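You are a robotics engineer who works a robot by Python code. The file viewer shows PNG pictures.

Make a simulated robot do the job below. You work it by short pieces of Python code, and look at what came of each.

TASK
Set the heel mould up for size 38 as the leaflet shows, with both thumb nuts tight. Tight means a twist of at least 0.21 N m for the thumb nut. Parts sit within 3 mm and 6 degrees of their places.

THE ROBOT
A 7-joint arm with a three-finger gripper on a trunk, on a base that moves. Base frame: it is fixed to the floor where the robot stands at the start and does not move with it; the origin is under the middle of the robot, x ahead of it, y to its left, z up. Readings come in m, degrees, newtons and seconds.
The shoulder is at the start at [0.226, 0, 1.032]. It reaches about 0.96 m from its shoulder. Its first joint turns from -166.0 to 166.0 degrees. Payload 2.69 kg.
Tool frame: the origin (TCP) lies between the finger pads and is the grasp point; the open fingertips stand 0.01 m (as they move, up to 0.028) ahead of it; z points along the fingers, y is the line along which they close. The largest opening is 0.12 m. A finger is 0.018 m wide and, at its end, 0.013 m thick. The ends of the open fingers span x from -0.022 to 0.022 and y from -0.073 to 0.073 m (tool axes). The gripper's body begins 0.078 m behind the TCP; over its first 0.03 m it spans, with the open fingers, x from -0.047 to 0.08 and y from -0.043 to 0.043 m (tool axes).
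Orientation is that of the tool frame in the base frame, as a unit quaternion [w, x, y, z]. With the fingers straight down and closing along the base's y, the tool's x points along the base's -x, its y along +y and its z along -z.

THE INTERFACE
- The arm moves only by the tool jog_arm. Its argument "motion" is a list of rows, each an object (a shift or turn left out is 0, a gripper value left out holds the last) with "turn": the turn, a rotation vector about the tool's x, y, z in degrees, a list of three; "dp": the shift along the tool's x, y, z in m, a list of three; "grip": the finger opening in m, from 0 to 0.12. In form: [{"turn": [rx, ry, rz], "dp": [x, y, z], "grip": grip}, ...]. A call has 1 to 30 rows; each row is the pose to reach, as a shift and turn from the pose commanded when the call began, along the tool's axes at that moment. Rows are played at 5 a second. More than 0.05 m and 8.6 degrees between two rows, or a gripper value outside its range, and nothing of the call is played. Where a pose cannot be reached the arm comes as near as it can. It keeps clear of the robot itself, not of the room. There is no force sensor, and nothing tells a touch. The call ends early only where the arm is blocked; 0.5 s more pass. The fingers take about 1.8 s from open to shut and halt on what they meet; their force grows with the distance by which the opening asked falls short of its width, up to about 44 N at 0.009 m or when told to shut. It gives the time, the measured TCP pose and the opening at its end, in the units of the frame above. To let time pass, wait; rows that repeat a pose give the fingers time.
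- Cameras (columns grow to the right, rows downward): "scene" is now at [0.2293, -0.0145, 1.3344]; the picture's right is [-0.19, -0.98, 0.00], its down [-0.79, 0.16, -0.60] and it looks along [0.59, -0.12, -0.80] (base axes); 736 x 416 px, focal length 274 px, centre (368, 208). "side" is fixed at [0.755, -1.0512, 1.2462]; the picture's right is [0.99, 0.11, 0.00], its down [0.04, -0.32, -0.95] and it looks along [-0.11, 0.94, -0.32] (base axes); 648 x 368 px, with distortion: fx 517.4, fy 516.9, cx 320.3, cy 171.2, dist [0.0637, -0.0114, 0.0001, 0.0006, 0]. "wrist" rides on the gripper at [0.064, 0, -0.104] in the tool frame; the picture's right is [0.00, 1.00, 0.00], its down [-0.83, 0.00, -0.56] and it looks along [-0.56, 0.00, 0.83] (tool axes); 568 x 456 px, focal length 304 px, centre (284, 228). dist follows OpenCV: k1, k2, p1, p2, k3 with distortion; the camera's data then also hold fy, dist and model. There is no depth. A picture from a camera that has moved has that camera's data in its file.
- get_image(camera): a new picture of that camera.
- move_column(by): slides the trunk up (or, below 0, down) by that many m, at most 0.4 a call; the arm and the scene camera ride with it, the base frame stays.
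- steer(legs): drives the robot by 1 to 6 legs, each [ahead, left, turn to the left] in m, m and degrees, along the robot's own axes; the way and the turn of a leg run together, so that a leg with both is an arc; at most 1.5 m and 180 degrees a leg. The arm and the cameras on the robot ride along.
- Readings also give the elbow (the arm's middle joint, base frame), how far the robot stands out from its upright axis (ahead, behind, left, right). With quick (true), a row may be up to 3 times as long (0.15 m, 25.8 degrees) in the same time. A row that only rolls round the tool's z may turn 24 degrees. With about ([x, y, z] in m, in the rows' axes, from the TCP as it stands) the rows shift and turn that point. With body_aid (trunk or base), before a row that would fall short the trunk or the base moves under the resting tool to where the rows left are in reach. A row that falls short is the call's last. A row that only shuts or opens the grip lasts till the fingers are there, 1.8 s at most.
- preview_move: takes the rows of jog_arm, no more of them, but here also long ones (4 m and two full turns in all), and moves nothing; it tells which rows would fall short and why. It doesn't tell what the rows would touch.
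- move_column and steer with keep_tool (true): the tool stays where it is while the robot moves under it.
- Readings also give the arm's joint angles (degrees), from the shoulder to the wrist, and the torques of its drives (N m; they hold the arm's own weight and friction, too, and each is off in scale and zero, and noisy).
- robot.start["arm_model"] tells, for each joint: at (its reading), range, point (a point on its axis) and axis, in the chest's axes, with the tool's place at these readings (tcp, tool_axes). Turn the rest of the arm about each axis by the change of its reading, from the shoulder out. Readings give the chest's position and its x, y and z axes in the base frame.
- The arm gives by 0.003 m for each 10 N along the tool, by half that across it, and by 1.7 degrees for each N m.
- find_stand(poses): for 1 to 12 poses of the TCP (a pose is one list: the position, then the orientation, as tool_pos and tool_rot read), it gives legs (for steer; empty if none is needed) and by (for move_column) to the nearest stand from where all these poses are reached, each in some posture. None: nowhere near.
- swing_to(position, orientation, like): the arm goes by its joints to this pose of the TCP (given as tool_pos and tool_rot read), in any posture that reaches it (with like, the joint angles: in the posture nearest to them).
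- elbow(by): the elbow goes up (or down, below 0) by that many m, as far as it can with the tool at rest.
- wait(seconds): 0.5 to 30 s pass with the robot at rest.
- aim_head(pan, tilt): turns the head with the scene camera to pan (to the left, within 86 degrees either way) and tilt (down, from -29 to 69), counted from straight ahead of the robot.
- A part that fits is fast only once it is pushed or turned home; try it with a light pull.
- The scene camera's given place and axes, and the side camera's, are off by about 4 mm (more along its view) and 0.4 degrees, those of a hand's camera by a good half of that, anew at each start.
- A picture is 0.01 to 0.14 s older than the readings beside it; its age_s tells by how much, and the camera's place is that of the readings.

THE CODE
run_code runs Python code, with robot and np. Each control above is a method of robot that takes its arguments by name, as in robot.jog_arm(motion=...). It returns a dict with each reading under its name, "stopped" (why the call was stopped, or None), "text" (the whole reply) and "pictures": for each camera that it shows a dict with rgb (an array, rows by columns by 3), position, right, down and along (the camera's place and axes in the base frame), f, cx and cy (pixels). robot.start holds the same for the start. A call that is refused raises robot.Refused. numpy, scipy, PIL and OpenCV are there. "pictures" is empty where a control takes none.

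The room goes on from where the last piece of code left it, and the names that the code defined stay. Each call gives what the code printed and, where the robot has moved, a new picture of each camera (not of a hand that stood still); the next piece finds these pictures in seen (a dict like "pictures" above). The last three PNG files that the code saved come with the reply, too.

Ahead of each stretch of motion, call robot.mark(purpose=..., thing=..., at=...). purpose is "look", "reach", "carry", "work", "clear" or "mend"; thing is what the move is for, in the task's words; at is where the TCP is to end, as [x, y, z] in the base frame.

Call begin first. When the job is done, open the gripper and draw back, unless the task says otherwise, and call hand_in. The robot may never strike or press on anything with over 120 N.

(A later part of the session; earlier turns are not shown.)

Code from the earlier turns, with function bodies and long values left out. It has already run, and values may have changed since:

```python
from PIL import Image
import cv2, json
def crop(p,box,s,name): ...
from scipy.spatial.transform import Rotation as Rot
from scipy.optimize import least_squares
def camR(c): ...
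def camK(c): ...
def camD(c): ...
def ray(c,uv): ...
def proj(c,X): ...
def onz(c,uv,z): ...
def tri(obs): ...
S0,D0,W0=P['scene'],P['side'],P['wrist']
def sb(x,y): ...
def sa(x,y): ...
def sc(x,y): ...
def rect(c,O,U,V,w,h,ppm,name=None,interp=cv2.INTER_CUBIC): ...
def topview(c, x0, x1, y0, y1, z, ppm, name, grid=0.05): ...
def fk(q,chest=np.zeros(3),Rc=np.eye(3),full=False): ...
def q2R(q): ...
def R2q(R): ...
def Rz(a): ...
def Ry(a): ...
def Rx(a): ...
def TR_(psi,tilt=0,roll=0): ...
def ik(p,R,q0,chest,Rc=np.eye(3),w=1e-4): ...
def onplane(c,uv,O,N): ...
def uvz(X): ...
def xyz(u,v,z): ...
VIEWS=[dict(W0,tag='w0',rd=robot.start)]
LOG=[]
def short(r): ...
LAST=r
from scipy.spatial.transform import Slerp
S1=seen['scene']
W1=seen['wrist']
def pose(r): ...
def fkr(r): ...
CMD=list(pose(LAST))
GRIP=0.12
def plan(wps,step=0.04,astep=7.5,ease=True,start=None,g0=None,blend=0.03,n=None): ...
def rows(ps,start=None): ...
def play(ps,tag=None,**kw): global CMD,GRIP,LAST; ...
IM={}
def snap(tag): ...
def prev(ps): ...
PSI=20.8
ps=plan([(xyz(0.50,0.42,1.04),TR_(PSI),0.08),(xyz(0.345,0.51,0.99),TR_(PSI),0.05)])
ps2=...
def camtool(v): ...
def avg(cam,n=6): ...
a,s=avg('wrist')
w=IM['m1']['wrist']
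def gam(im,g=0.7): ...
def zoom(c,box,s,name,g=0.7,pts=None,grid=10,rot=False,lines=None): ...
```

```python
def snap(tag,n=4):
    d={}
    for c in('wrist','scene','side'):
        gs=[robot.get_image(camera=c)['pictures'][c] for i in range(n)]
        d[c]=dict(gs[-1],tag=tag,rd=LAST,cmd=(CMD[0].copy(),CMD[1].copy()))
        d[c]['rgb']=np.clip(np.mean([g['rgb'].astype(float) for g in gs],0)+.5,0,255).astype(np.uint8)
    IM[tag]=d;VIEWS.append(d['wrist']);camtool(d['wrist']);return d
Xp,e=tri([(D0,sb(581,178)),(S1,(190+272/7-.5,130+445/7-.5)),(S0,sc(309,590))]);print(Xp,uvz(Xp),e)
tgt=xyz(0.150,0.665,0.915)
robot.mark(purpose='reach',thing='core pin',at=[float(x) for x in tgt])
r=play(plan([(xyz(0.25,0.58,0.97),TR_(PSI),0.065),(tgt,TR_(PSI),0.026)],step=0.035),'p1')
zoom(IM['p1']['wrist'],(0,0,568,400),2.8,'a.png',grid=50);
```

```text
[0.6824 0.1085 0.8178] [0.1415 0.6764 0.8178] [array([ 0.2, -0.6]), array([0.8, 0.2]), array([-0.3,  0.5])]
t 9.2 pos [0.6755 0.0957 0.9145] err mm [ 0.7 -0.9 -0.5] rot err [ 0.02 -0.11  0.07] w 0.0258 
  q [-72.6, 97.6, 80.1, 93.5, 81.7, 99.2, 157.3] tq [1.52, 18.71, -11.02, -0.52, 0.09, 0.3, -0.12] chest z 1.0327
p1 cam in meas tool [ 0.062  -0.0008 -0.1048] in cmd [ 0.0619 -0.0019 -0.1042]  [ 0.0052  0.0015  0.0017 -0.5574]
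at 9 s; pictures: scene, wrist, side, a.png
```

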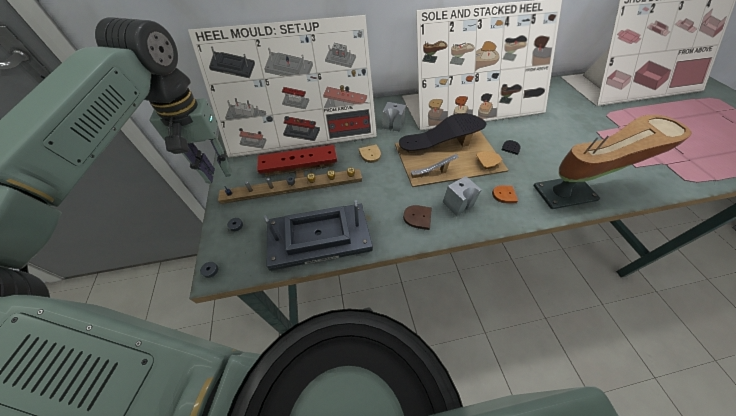

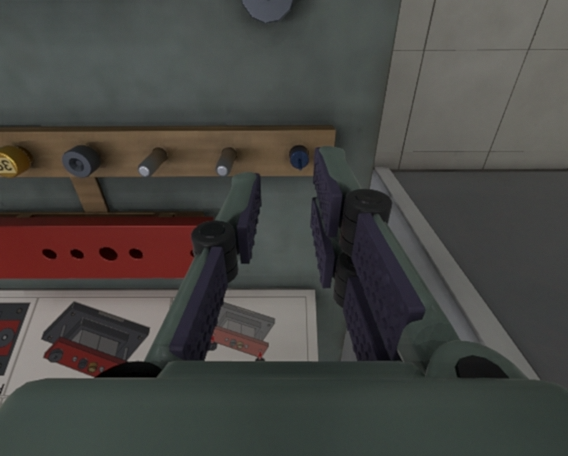

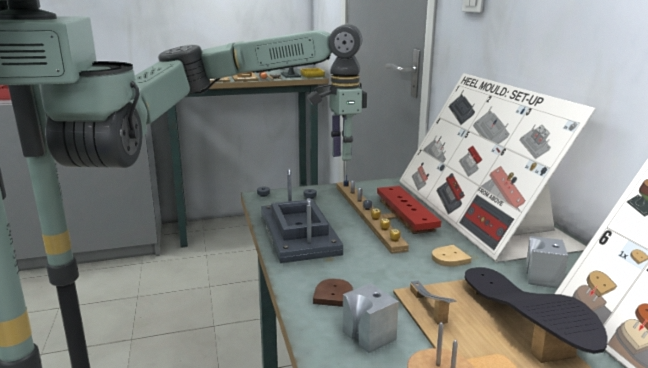

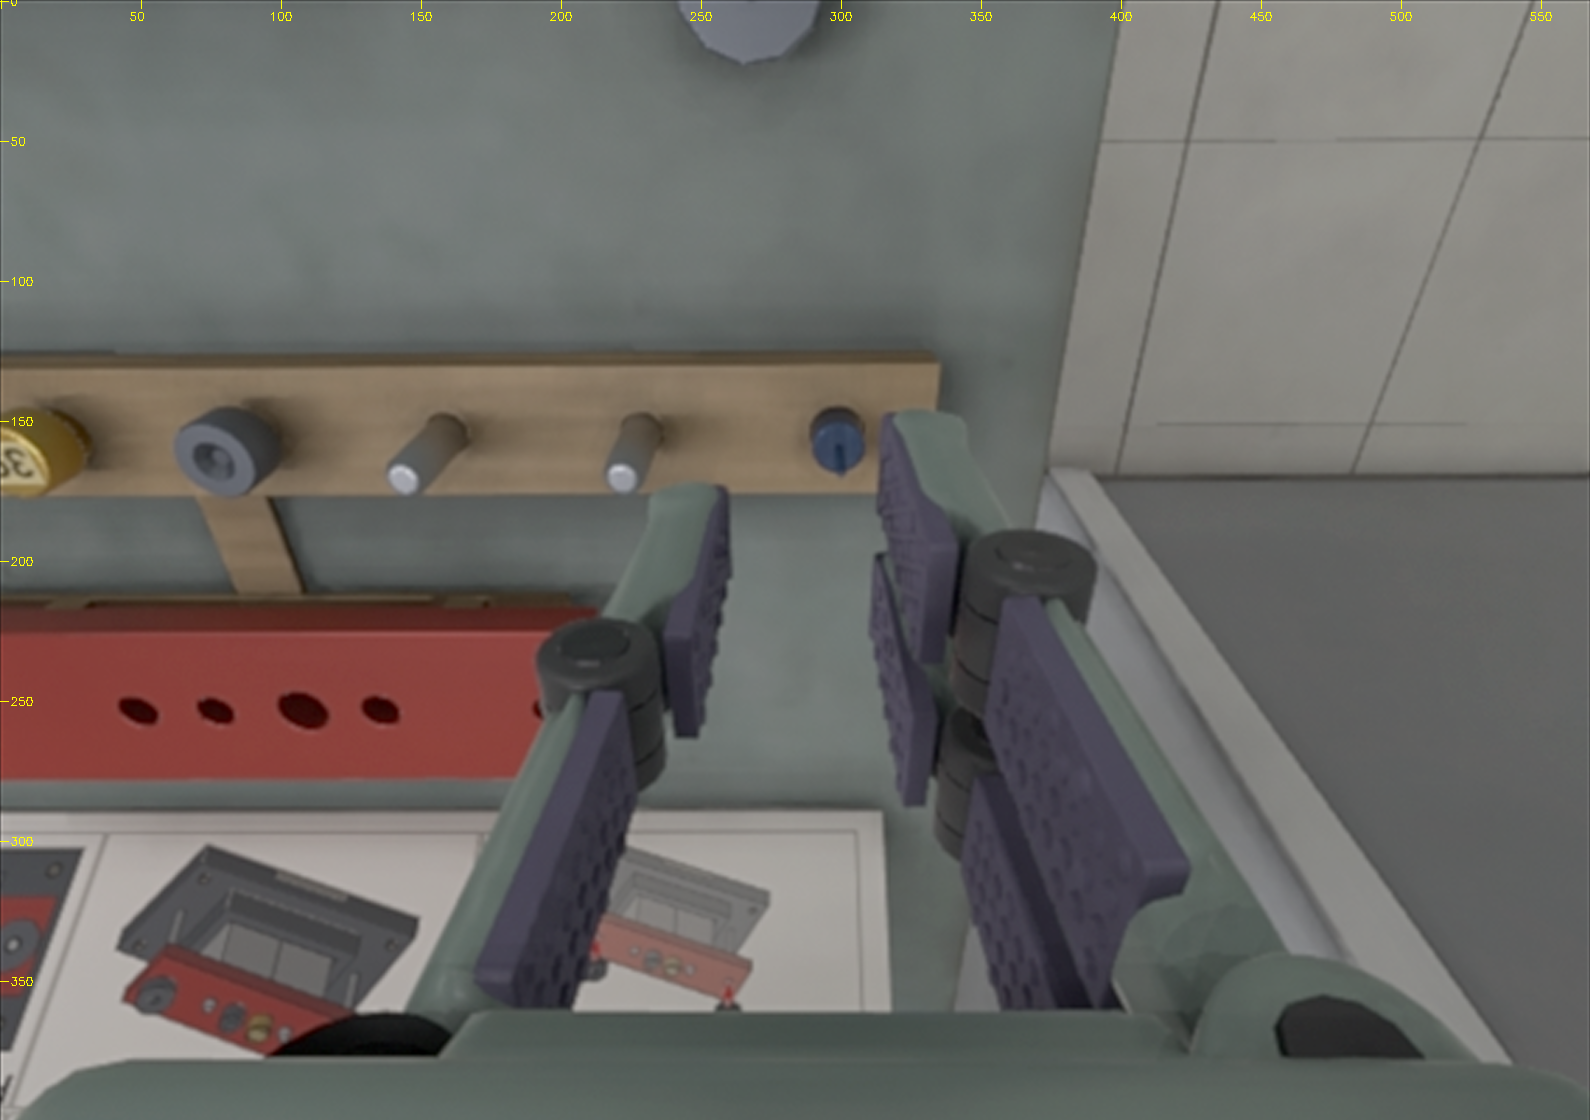

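```python
zoom(IM['p1']['wrist'],(205,115,375,300),7,'a.png');
zoom(IM['p1']['side'],(320,125,385,215),13,'b.png');
zoom(IM['p1']['scene'],(180,140,380,290),7,'c.png');
```

```text
at 9 s; pictures: a.png, b.png, c.png
```

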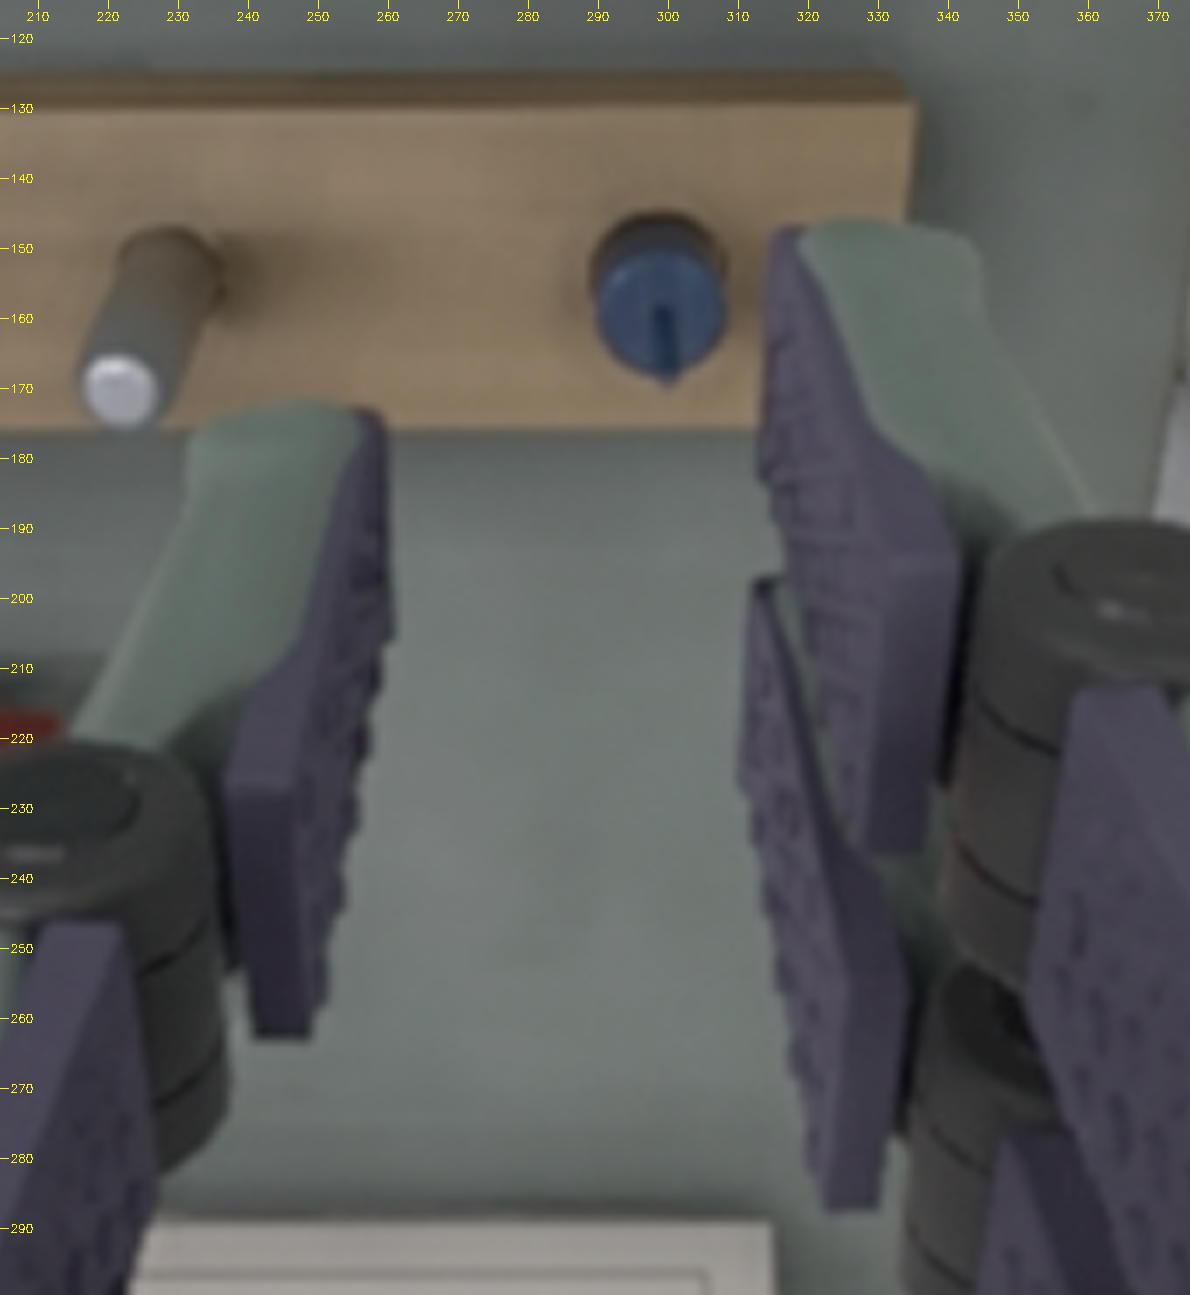

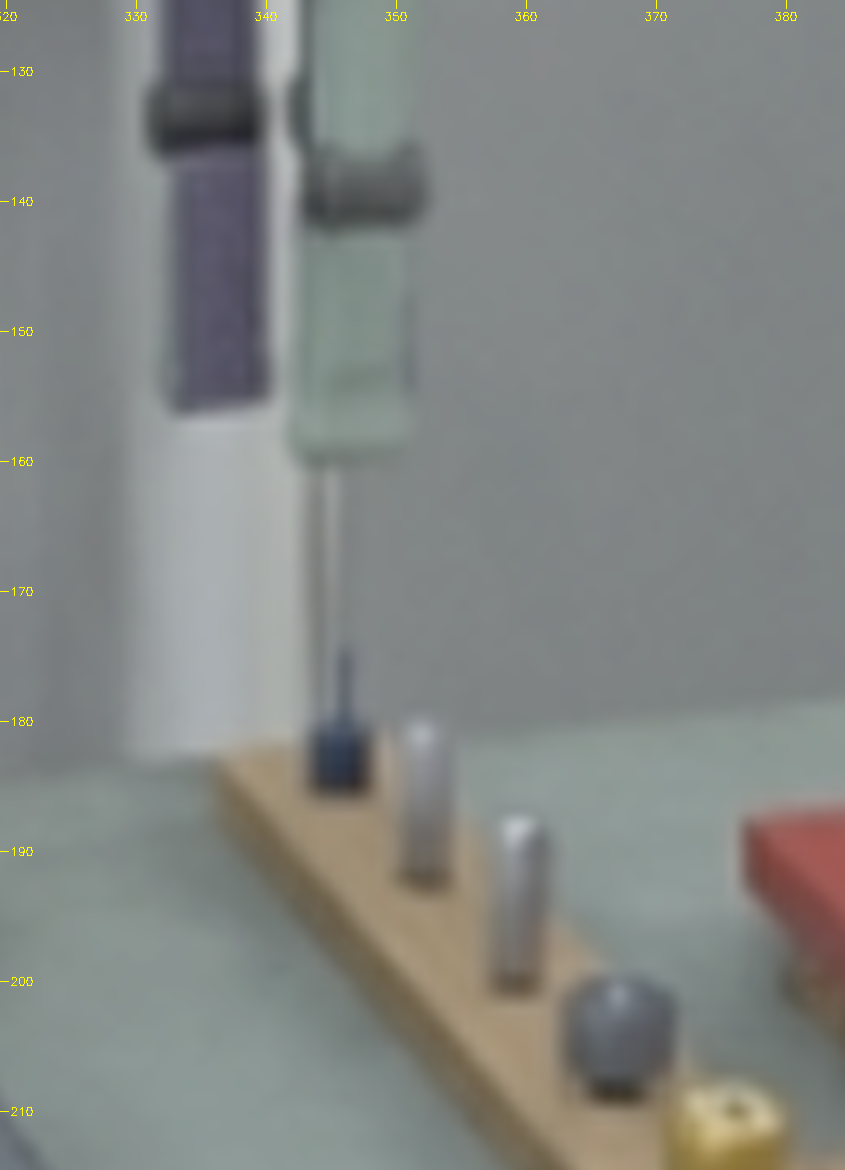

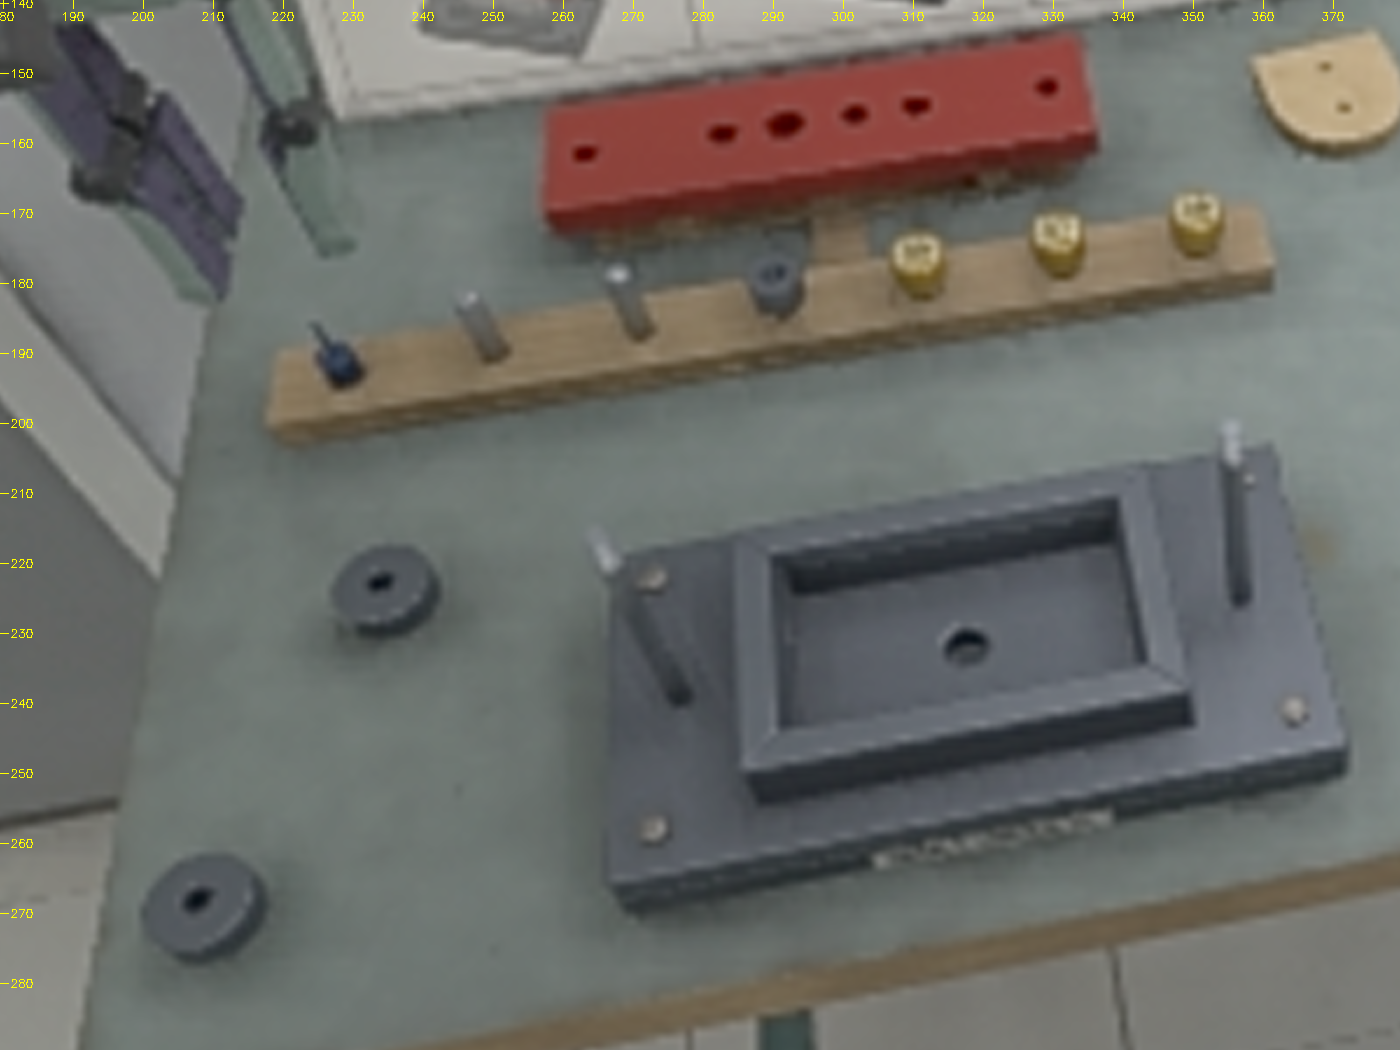

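```python
def side_by_side(ims,name):
    h=max(i.shape[0] for i in ims);Image.fromarray(np.hstack([np.pad(i,((0,h-i.shape[0]),(0,6),(0,0))) for i in ims])).save(name)
Wav=dict(W1);Wav['rgb']=((W0['rgb'].astype(float)+W1['rgb'])/2).astype(np.uint8)
side_by_side([zoom(W1,(70,175,170,310),7,None,g=.55),zoom(W1,(400,150,525,330),7,None,g=.55)],'a.png')
side_by_side([zoom(IM['m1']['wrist'],(85,175,180,300),7,None,g=.55),zoom(IM['m1']['wrist'],(390,150,510,325),7,None,g=.55)],'b.png')
```

```text
at 9 s; pictures: a.png, b.png
```

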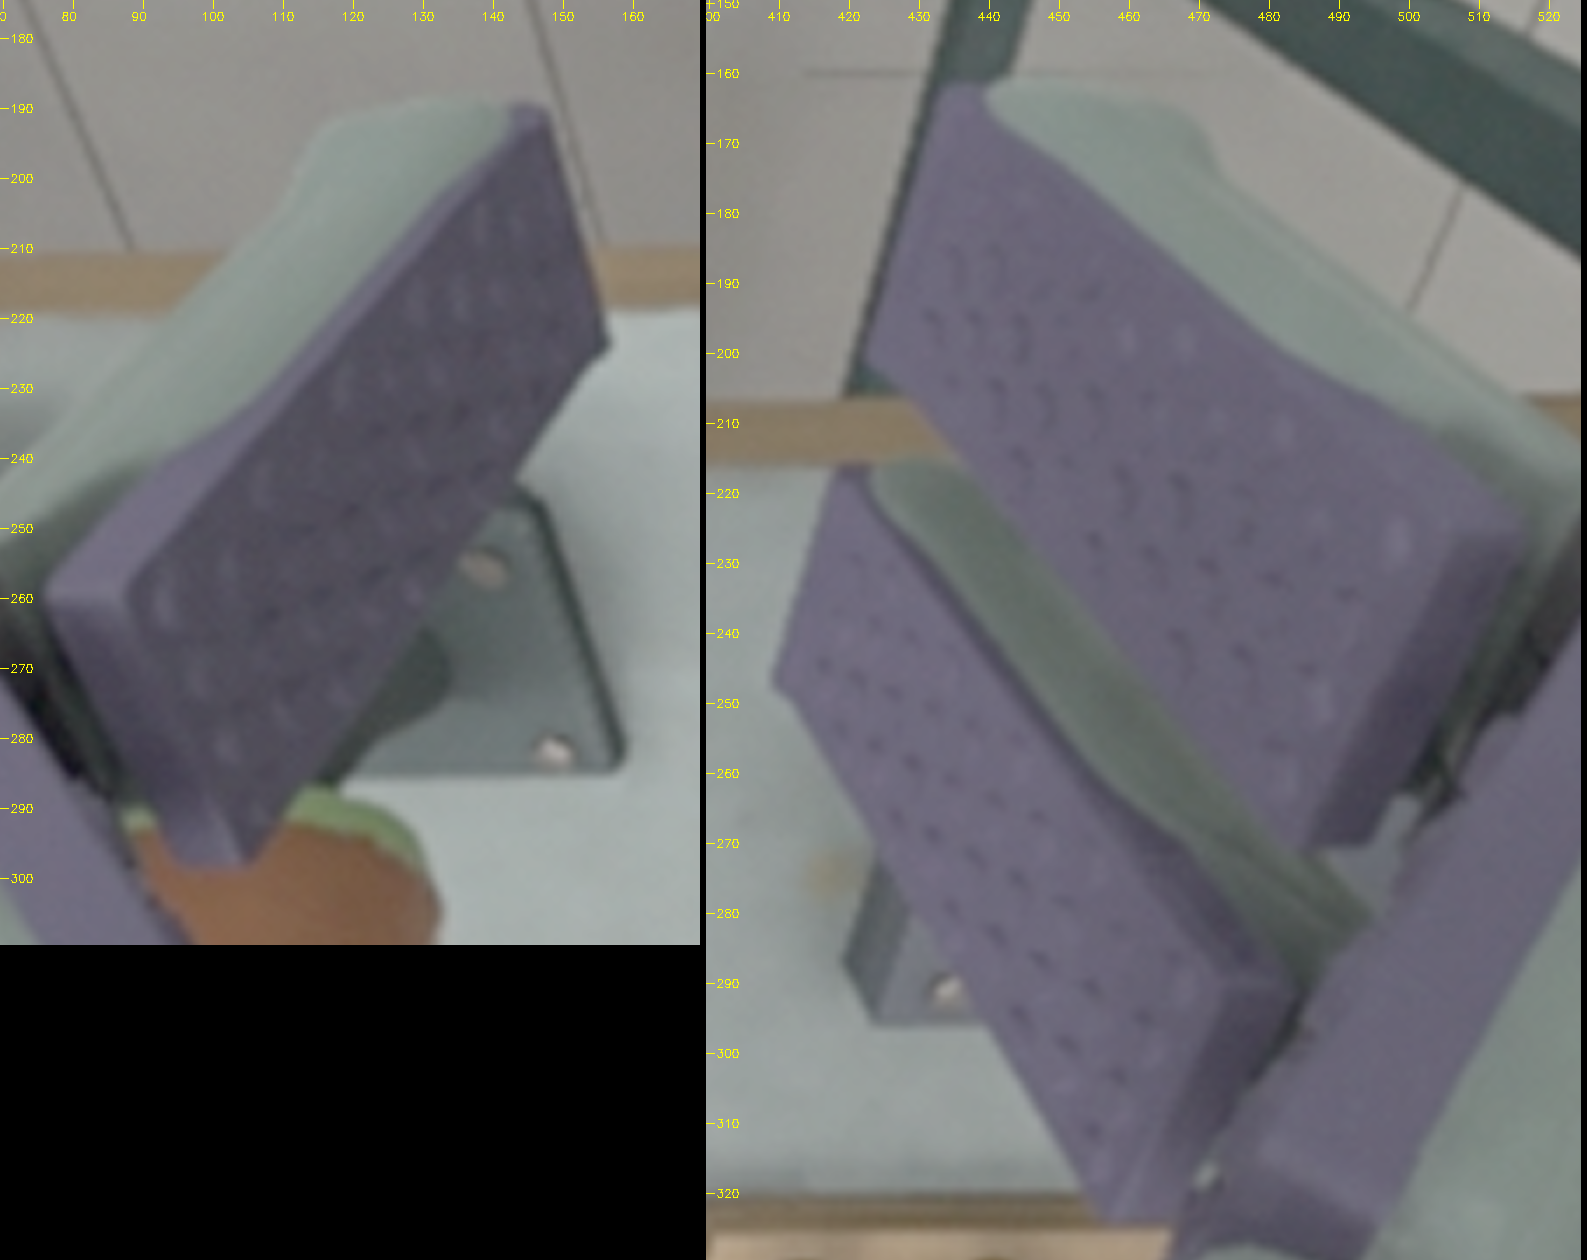

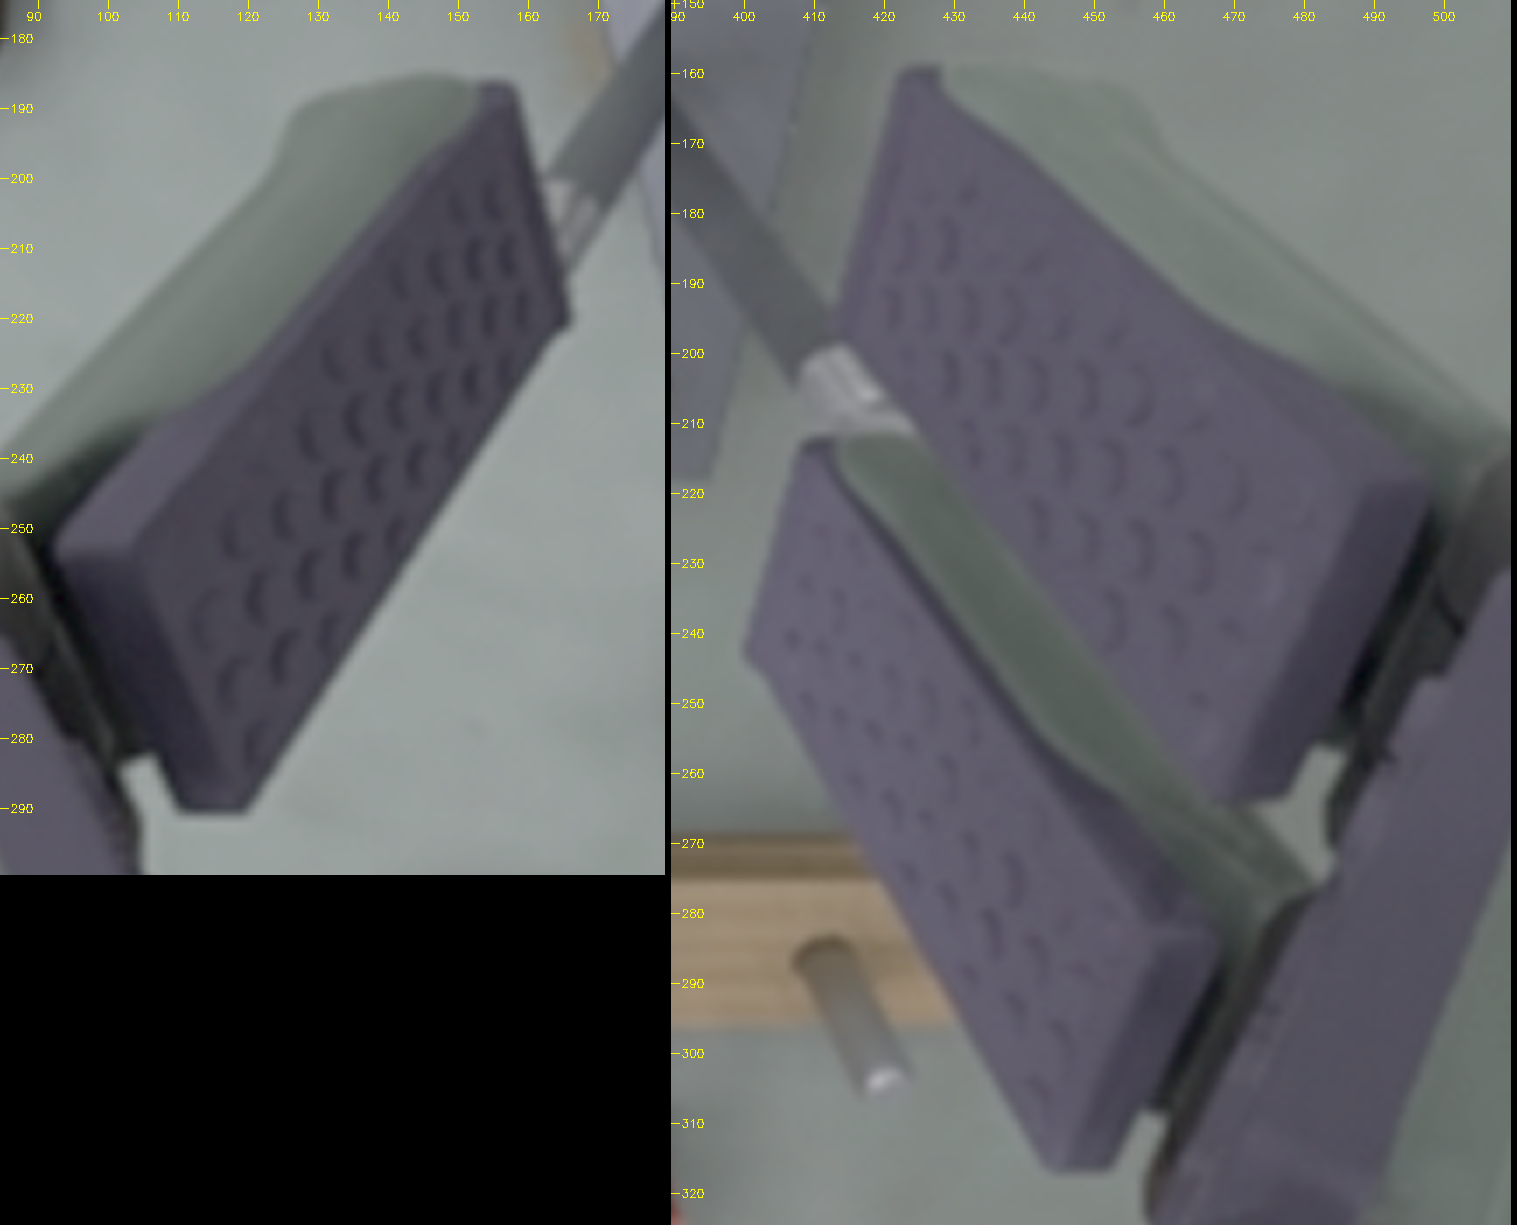

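```python
FP={0.1199:[(147.7,190.3),(156.8,223.7),(87.5,260.0),(105,298),(433,162),(422.2,200.7),(505.5,226),(485.5,270.3),(418,216.7),(408.9,247),(473,289.5),(456.5,323.5)],
0.1101:[(158.1,187.2),(166.5,220.5),(103,253.5),(119.7,290.5),(422,159.5),(412.5,197),(489,219),(468,263.5),(408.2,213),(399.8,243),(459,283),(443,316.7)],
0.0258:[(259.5,173.5),(261,205.5),(246.5,227),(249,263),(314.7,147.5),(312.7,183),(332,195),(328.5,236),(312,197.5),(310,226),(325.5,255),(322.5,287.3)]}
Gp=[];Gr=[]
for v in VIEWS:
    p,R=pose(v['rd']);Gp.append(R.T@(v['position']-p));Gr.append(camR(v)@R)
GP=np.mean(Gp,0);GR=Rot.from_matrix(Gr).mean().as_matrix();print('given mount',GP,GR)
def mkcam(pos,Rc,base=W0,cx=None):
    c=dict(base);c.update(position=np.array(pos),right=Rc[0],down=Rc[1],along=Rc[2]);c['cx']=base['cx']-.5 if not base.get('half') else base['cx'];c['cy']=base['cy']-.5 if not base.get('half') else base['cy'];c['half']=True;return c
def padpts(w,zt,a,b,L,d):
    o=[]
    for xc,s in((0,-1),(b,1),(-b,1)):
        for z in(zt,zt-L):
            for x in(xc+a,xc-a): o.append((x,s*(w/2+d),z))
    return np.array(o)
def res(x):
    c=mkcam(GP+x[:3],Rot.from_rotvec(x[3:6]).as_matrix()@GR);r=[]
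    for k,(w,uv) in enumerate(FP.items()): r.append((proj(c,padpts(w,x[6+k],*x[9:13]))-uv).ravel()/.6)
    return np.r_[np.concatenate(r),x[:3]/.002,x[3:6]/.004,(x[6]-.01)/.0007,x[12]/.0007]
s=least_squares(res,np.r_[np.zeros(6),.01,.013,.028,.0085,.013,.035,0],x_scale=.001)
print(s.x*1e3,np.sqrt(np.diag(np.linalg.inv(s.jac.T@s.jac)))*1e3);print(np.round(s.fun*.6,1))
print('mount',GP+s.x[:3],Rot.from_rotvec(s.x[3:6]).as_matrix()@GR)
```

```text
given mount [ 0.0622 -0.0006 -0.1044] [[ 0.0048  1.      0.0007]
 [-0.8319  0.0044 -0.5549]
 [-0.5549  0.0021  0.8319]]
[  3.7125  -2.2625  -4.7426 -16.7965  -8.7618  -1.5602  10.581   12.5244  28.3774   8.3908  12.6764  47.5005   1.0768] [0.2154 0.2509 0.7224 1.8964 1.8026 0.7618 0.6617 0.6714 0.6904 0.0482 0.061  0.1861 0.0982]
[-2.  -1.  -2.5 -1.4 -1.  -2.  -1.1 -0.   1.7  0.7  2.  -1.8  0.9 -2.5 -0.9 -1.2  1.4 -1.2  1.9 -1.9  2.1 -0.3  2.1  0.   0.5  0.2 -0.2 -0.3  3.   0.6  1.7
  3.2 -0.9  1.5 -0.9 -0.2 -3.7  0.9 -2.1  1.6 -0.9  0.4 -0.3 -0.2 -1.7  2.  -0.4  2.5 -2.2  0.2 -2.4 -1.2  2.  -0.4  1.9  0.7  2.2  0.7  1.9 -1.2 -0.7 -0.5
 -1.6  0.5  1.5 -0.1  1.6 -0.6 -0.5  0.3 -1.   0.8  1.1 -0.7 -1.4 -2.5 -1.3 -0.2  0.5  0.9]
mount [ 0.0659 -0.0028 -0.1092] [[ 0.0083  0.9999 -0.0075]
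 [-0.8411  0.0029 -0.5408]
 [-0.5408  0.0108  0.8411]]
at 9 s; pictures: none, as the robot has not moved
```

```python
def padpts(w,zt,a,b,L,d,a2,b2,d2):
    o=[]
    for xc,s in((0,-1),(1,1),(-1,1)):
        for z,aa,bb,dd in((zt,a,b,d),(zt-L,a2,b2,d2)):
            for x in(xc*bb+aa,xc*bb-aa): o.append((x,s*(w/2+dd),z))
    return np.array(o)
def res(x):
    c=mkcam(GP+x[:3],Rot.from_rotvec(x[3:6]).as_matrix()@GR);r=[]
    for k,(w,uv) in enumerate(FP.items()): r.append((proj(c,padpts(w,x[6+k],*x[9:16]))-uv).ravel()/.6)
    return np.r_[np.concatenate(r),x[:3]/.002,x[3:6]/.004,(x[6]-.01)/.0007,x[12]/.0007]
s=least_squares(res,np.r_[np.zeros(6),.01,.013,.028,.0085,.013,.035,0,.0085,.013,0],x_scale=.001)
print(s.x*1e3,np.sqrt(np.diag(np.linalg.inv(s.jac.T@s.jac)))*1e3);print(np.round(s.fun*.6,1))
print('mount',GP+s.x[:3],Rot.from_rotvec(s.x[3:6]).as_matrix()@GR)
```

```text
[ 5.6845 -1.3764 -1.9597  4.6816 -2.363  -1.8255 10.2401 12.1877 27.5261  8.6628 12.7526 45.1742 -0.0828  8.3214 12.769   1.6729] [0.272  0.2681 0.7508 2.6282 1.9254 0.7665 0.6621 0.6718 0.6918 0.0735 0.091  0.2432 0.1242 0.0619 0.0782 0.1072]
[-1.2 -0.7 -0.9 -0.1 -1.8 -1.7 -1.4 -1.3  1.9  0.2  1.5 -0.8  1.9 -1.8 -0.3 -1.6  0.9 -0.9  0.9 -0.7  2.1 -0.5  2.  -1.4  1.4  0.4  1.4  0.8  2.   0.8  1.2
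  2.  -1.   0.9 -1.6  0.7 -2.8  1.5 -1.5  1.  -1.5  0.5 -1.3  0.8 -1.6  1.8 -0.4  1.1 -0.1 -0.2 -0.3 -0.4 -0.2 -0.   0.   0.1  0.3 -0.2  0.1 -0.7  0.5 -0.
 -0.4  0.1 -0.2 -0.2 -0.   0.2  0.5  0.4  0.1 -0.1  1.7 -0.4 -0.6  0.7 -0.4 -0.3  0.2 -0.1]
mount [ 0.0679 -0.0019 -0.1064] [[ 0.0046  1.     -0.0023]
 [-0.8293  0.0025 -0.5588]
 [-0.5587  0.0044  0.8293]]
at 9 s; pictures: none, as the robot has not moved
```

```python
zoom(IM['p1']['side'],(250,160,480,310),6.5,'a.png');
zoom(IM['m1']['wrist'],(135,255,435,360),5.3,'b.png');
zoom(IM['p1']['wrist'],(0,115,240,295),6,'c.png');
```

```text
at 9 s; pictures: a.png, b.png, c.png
```

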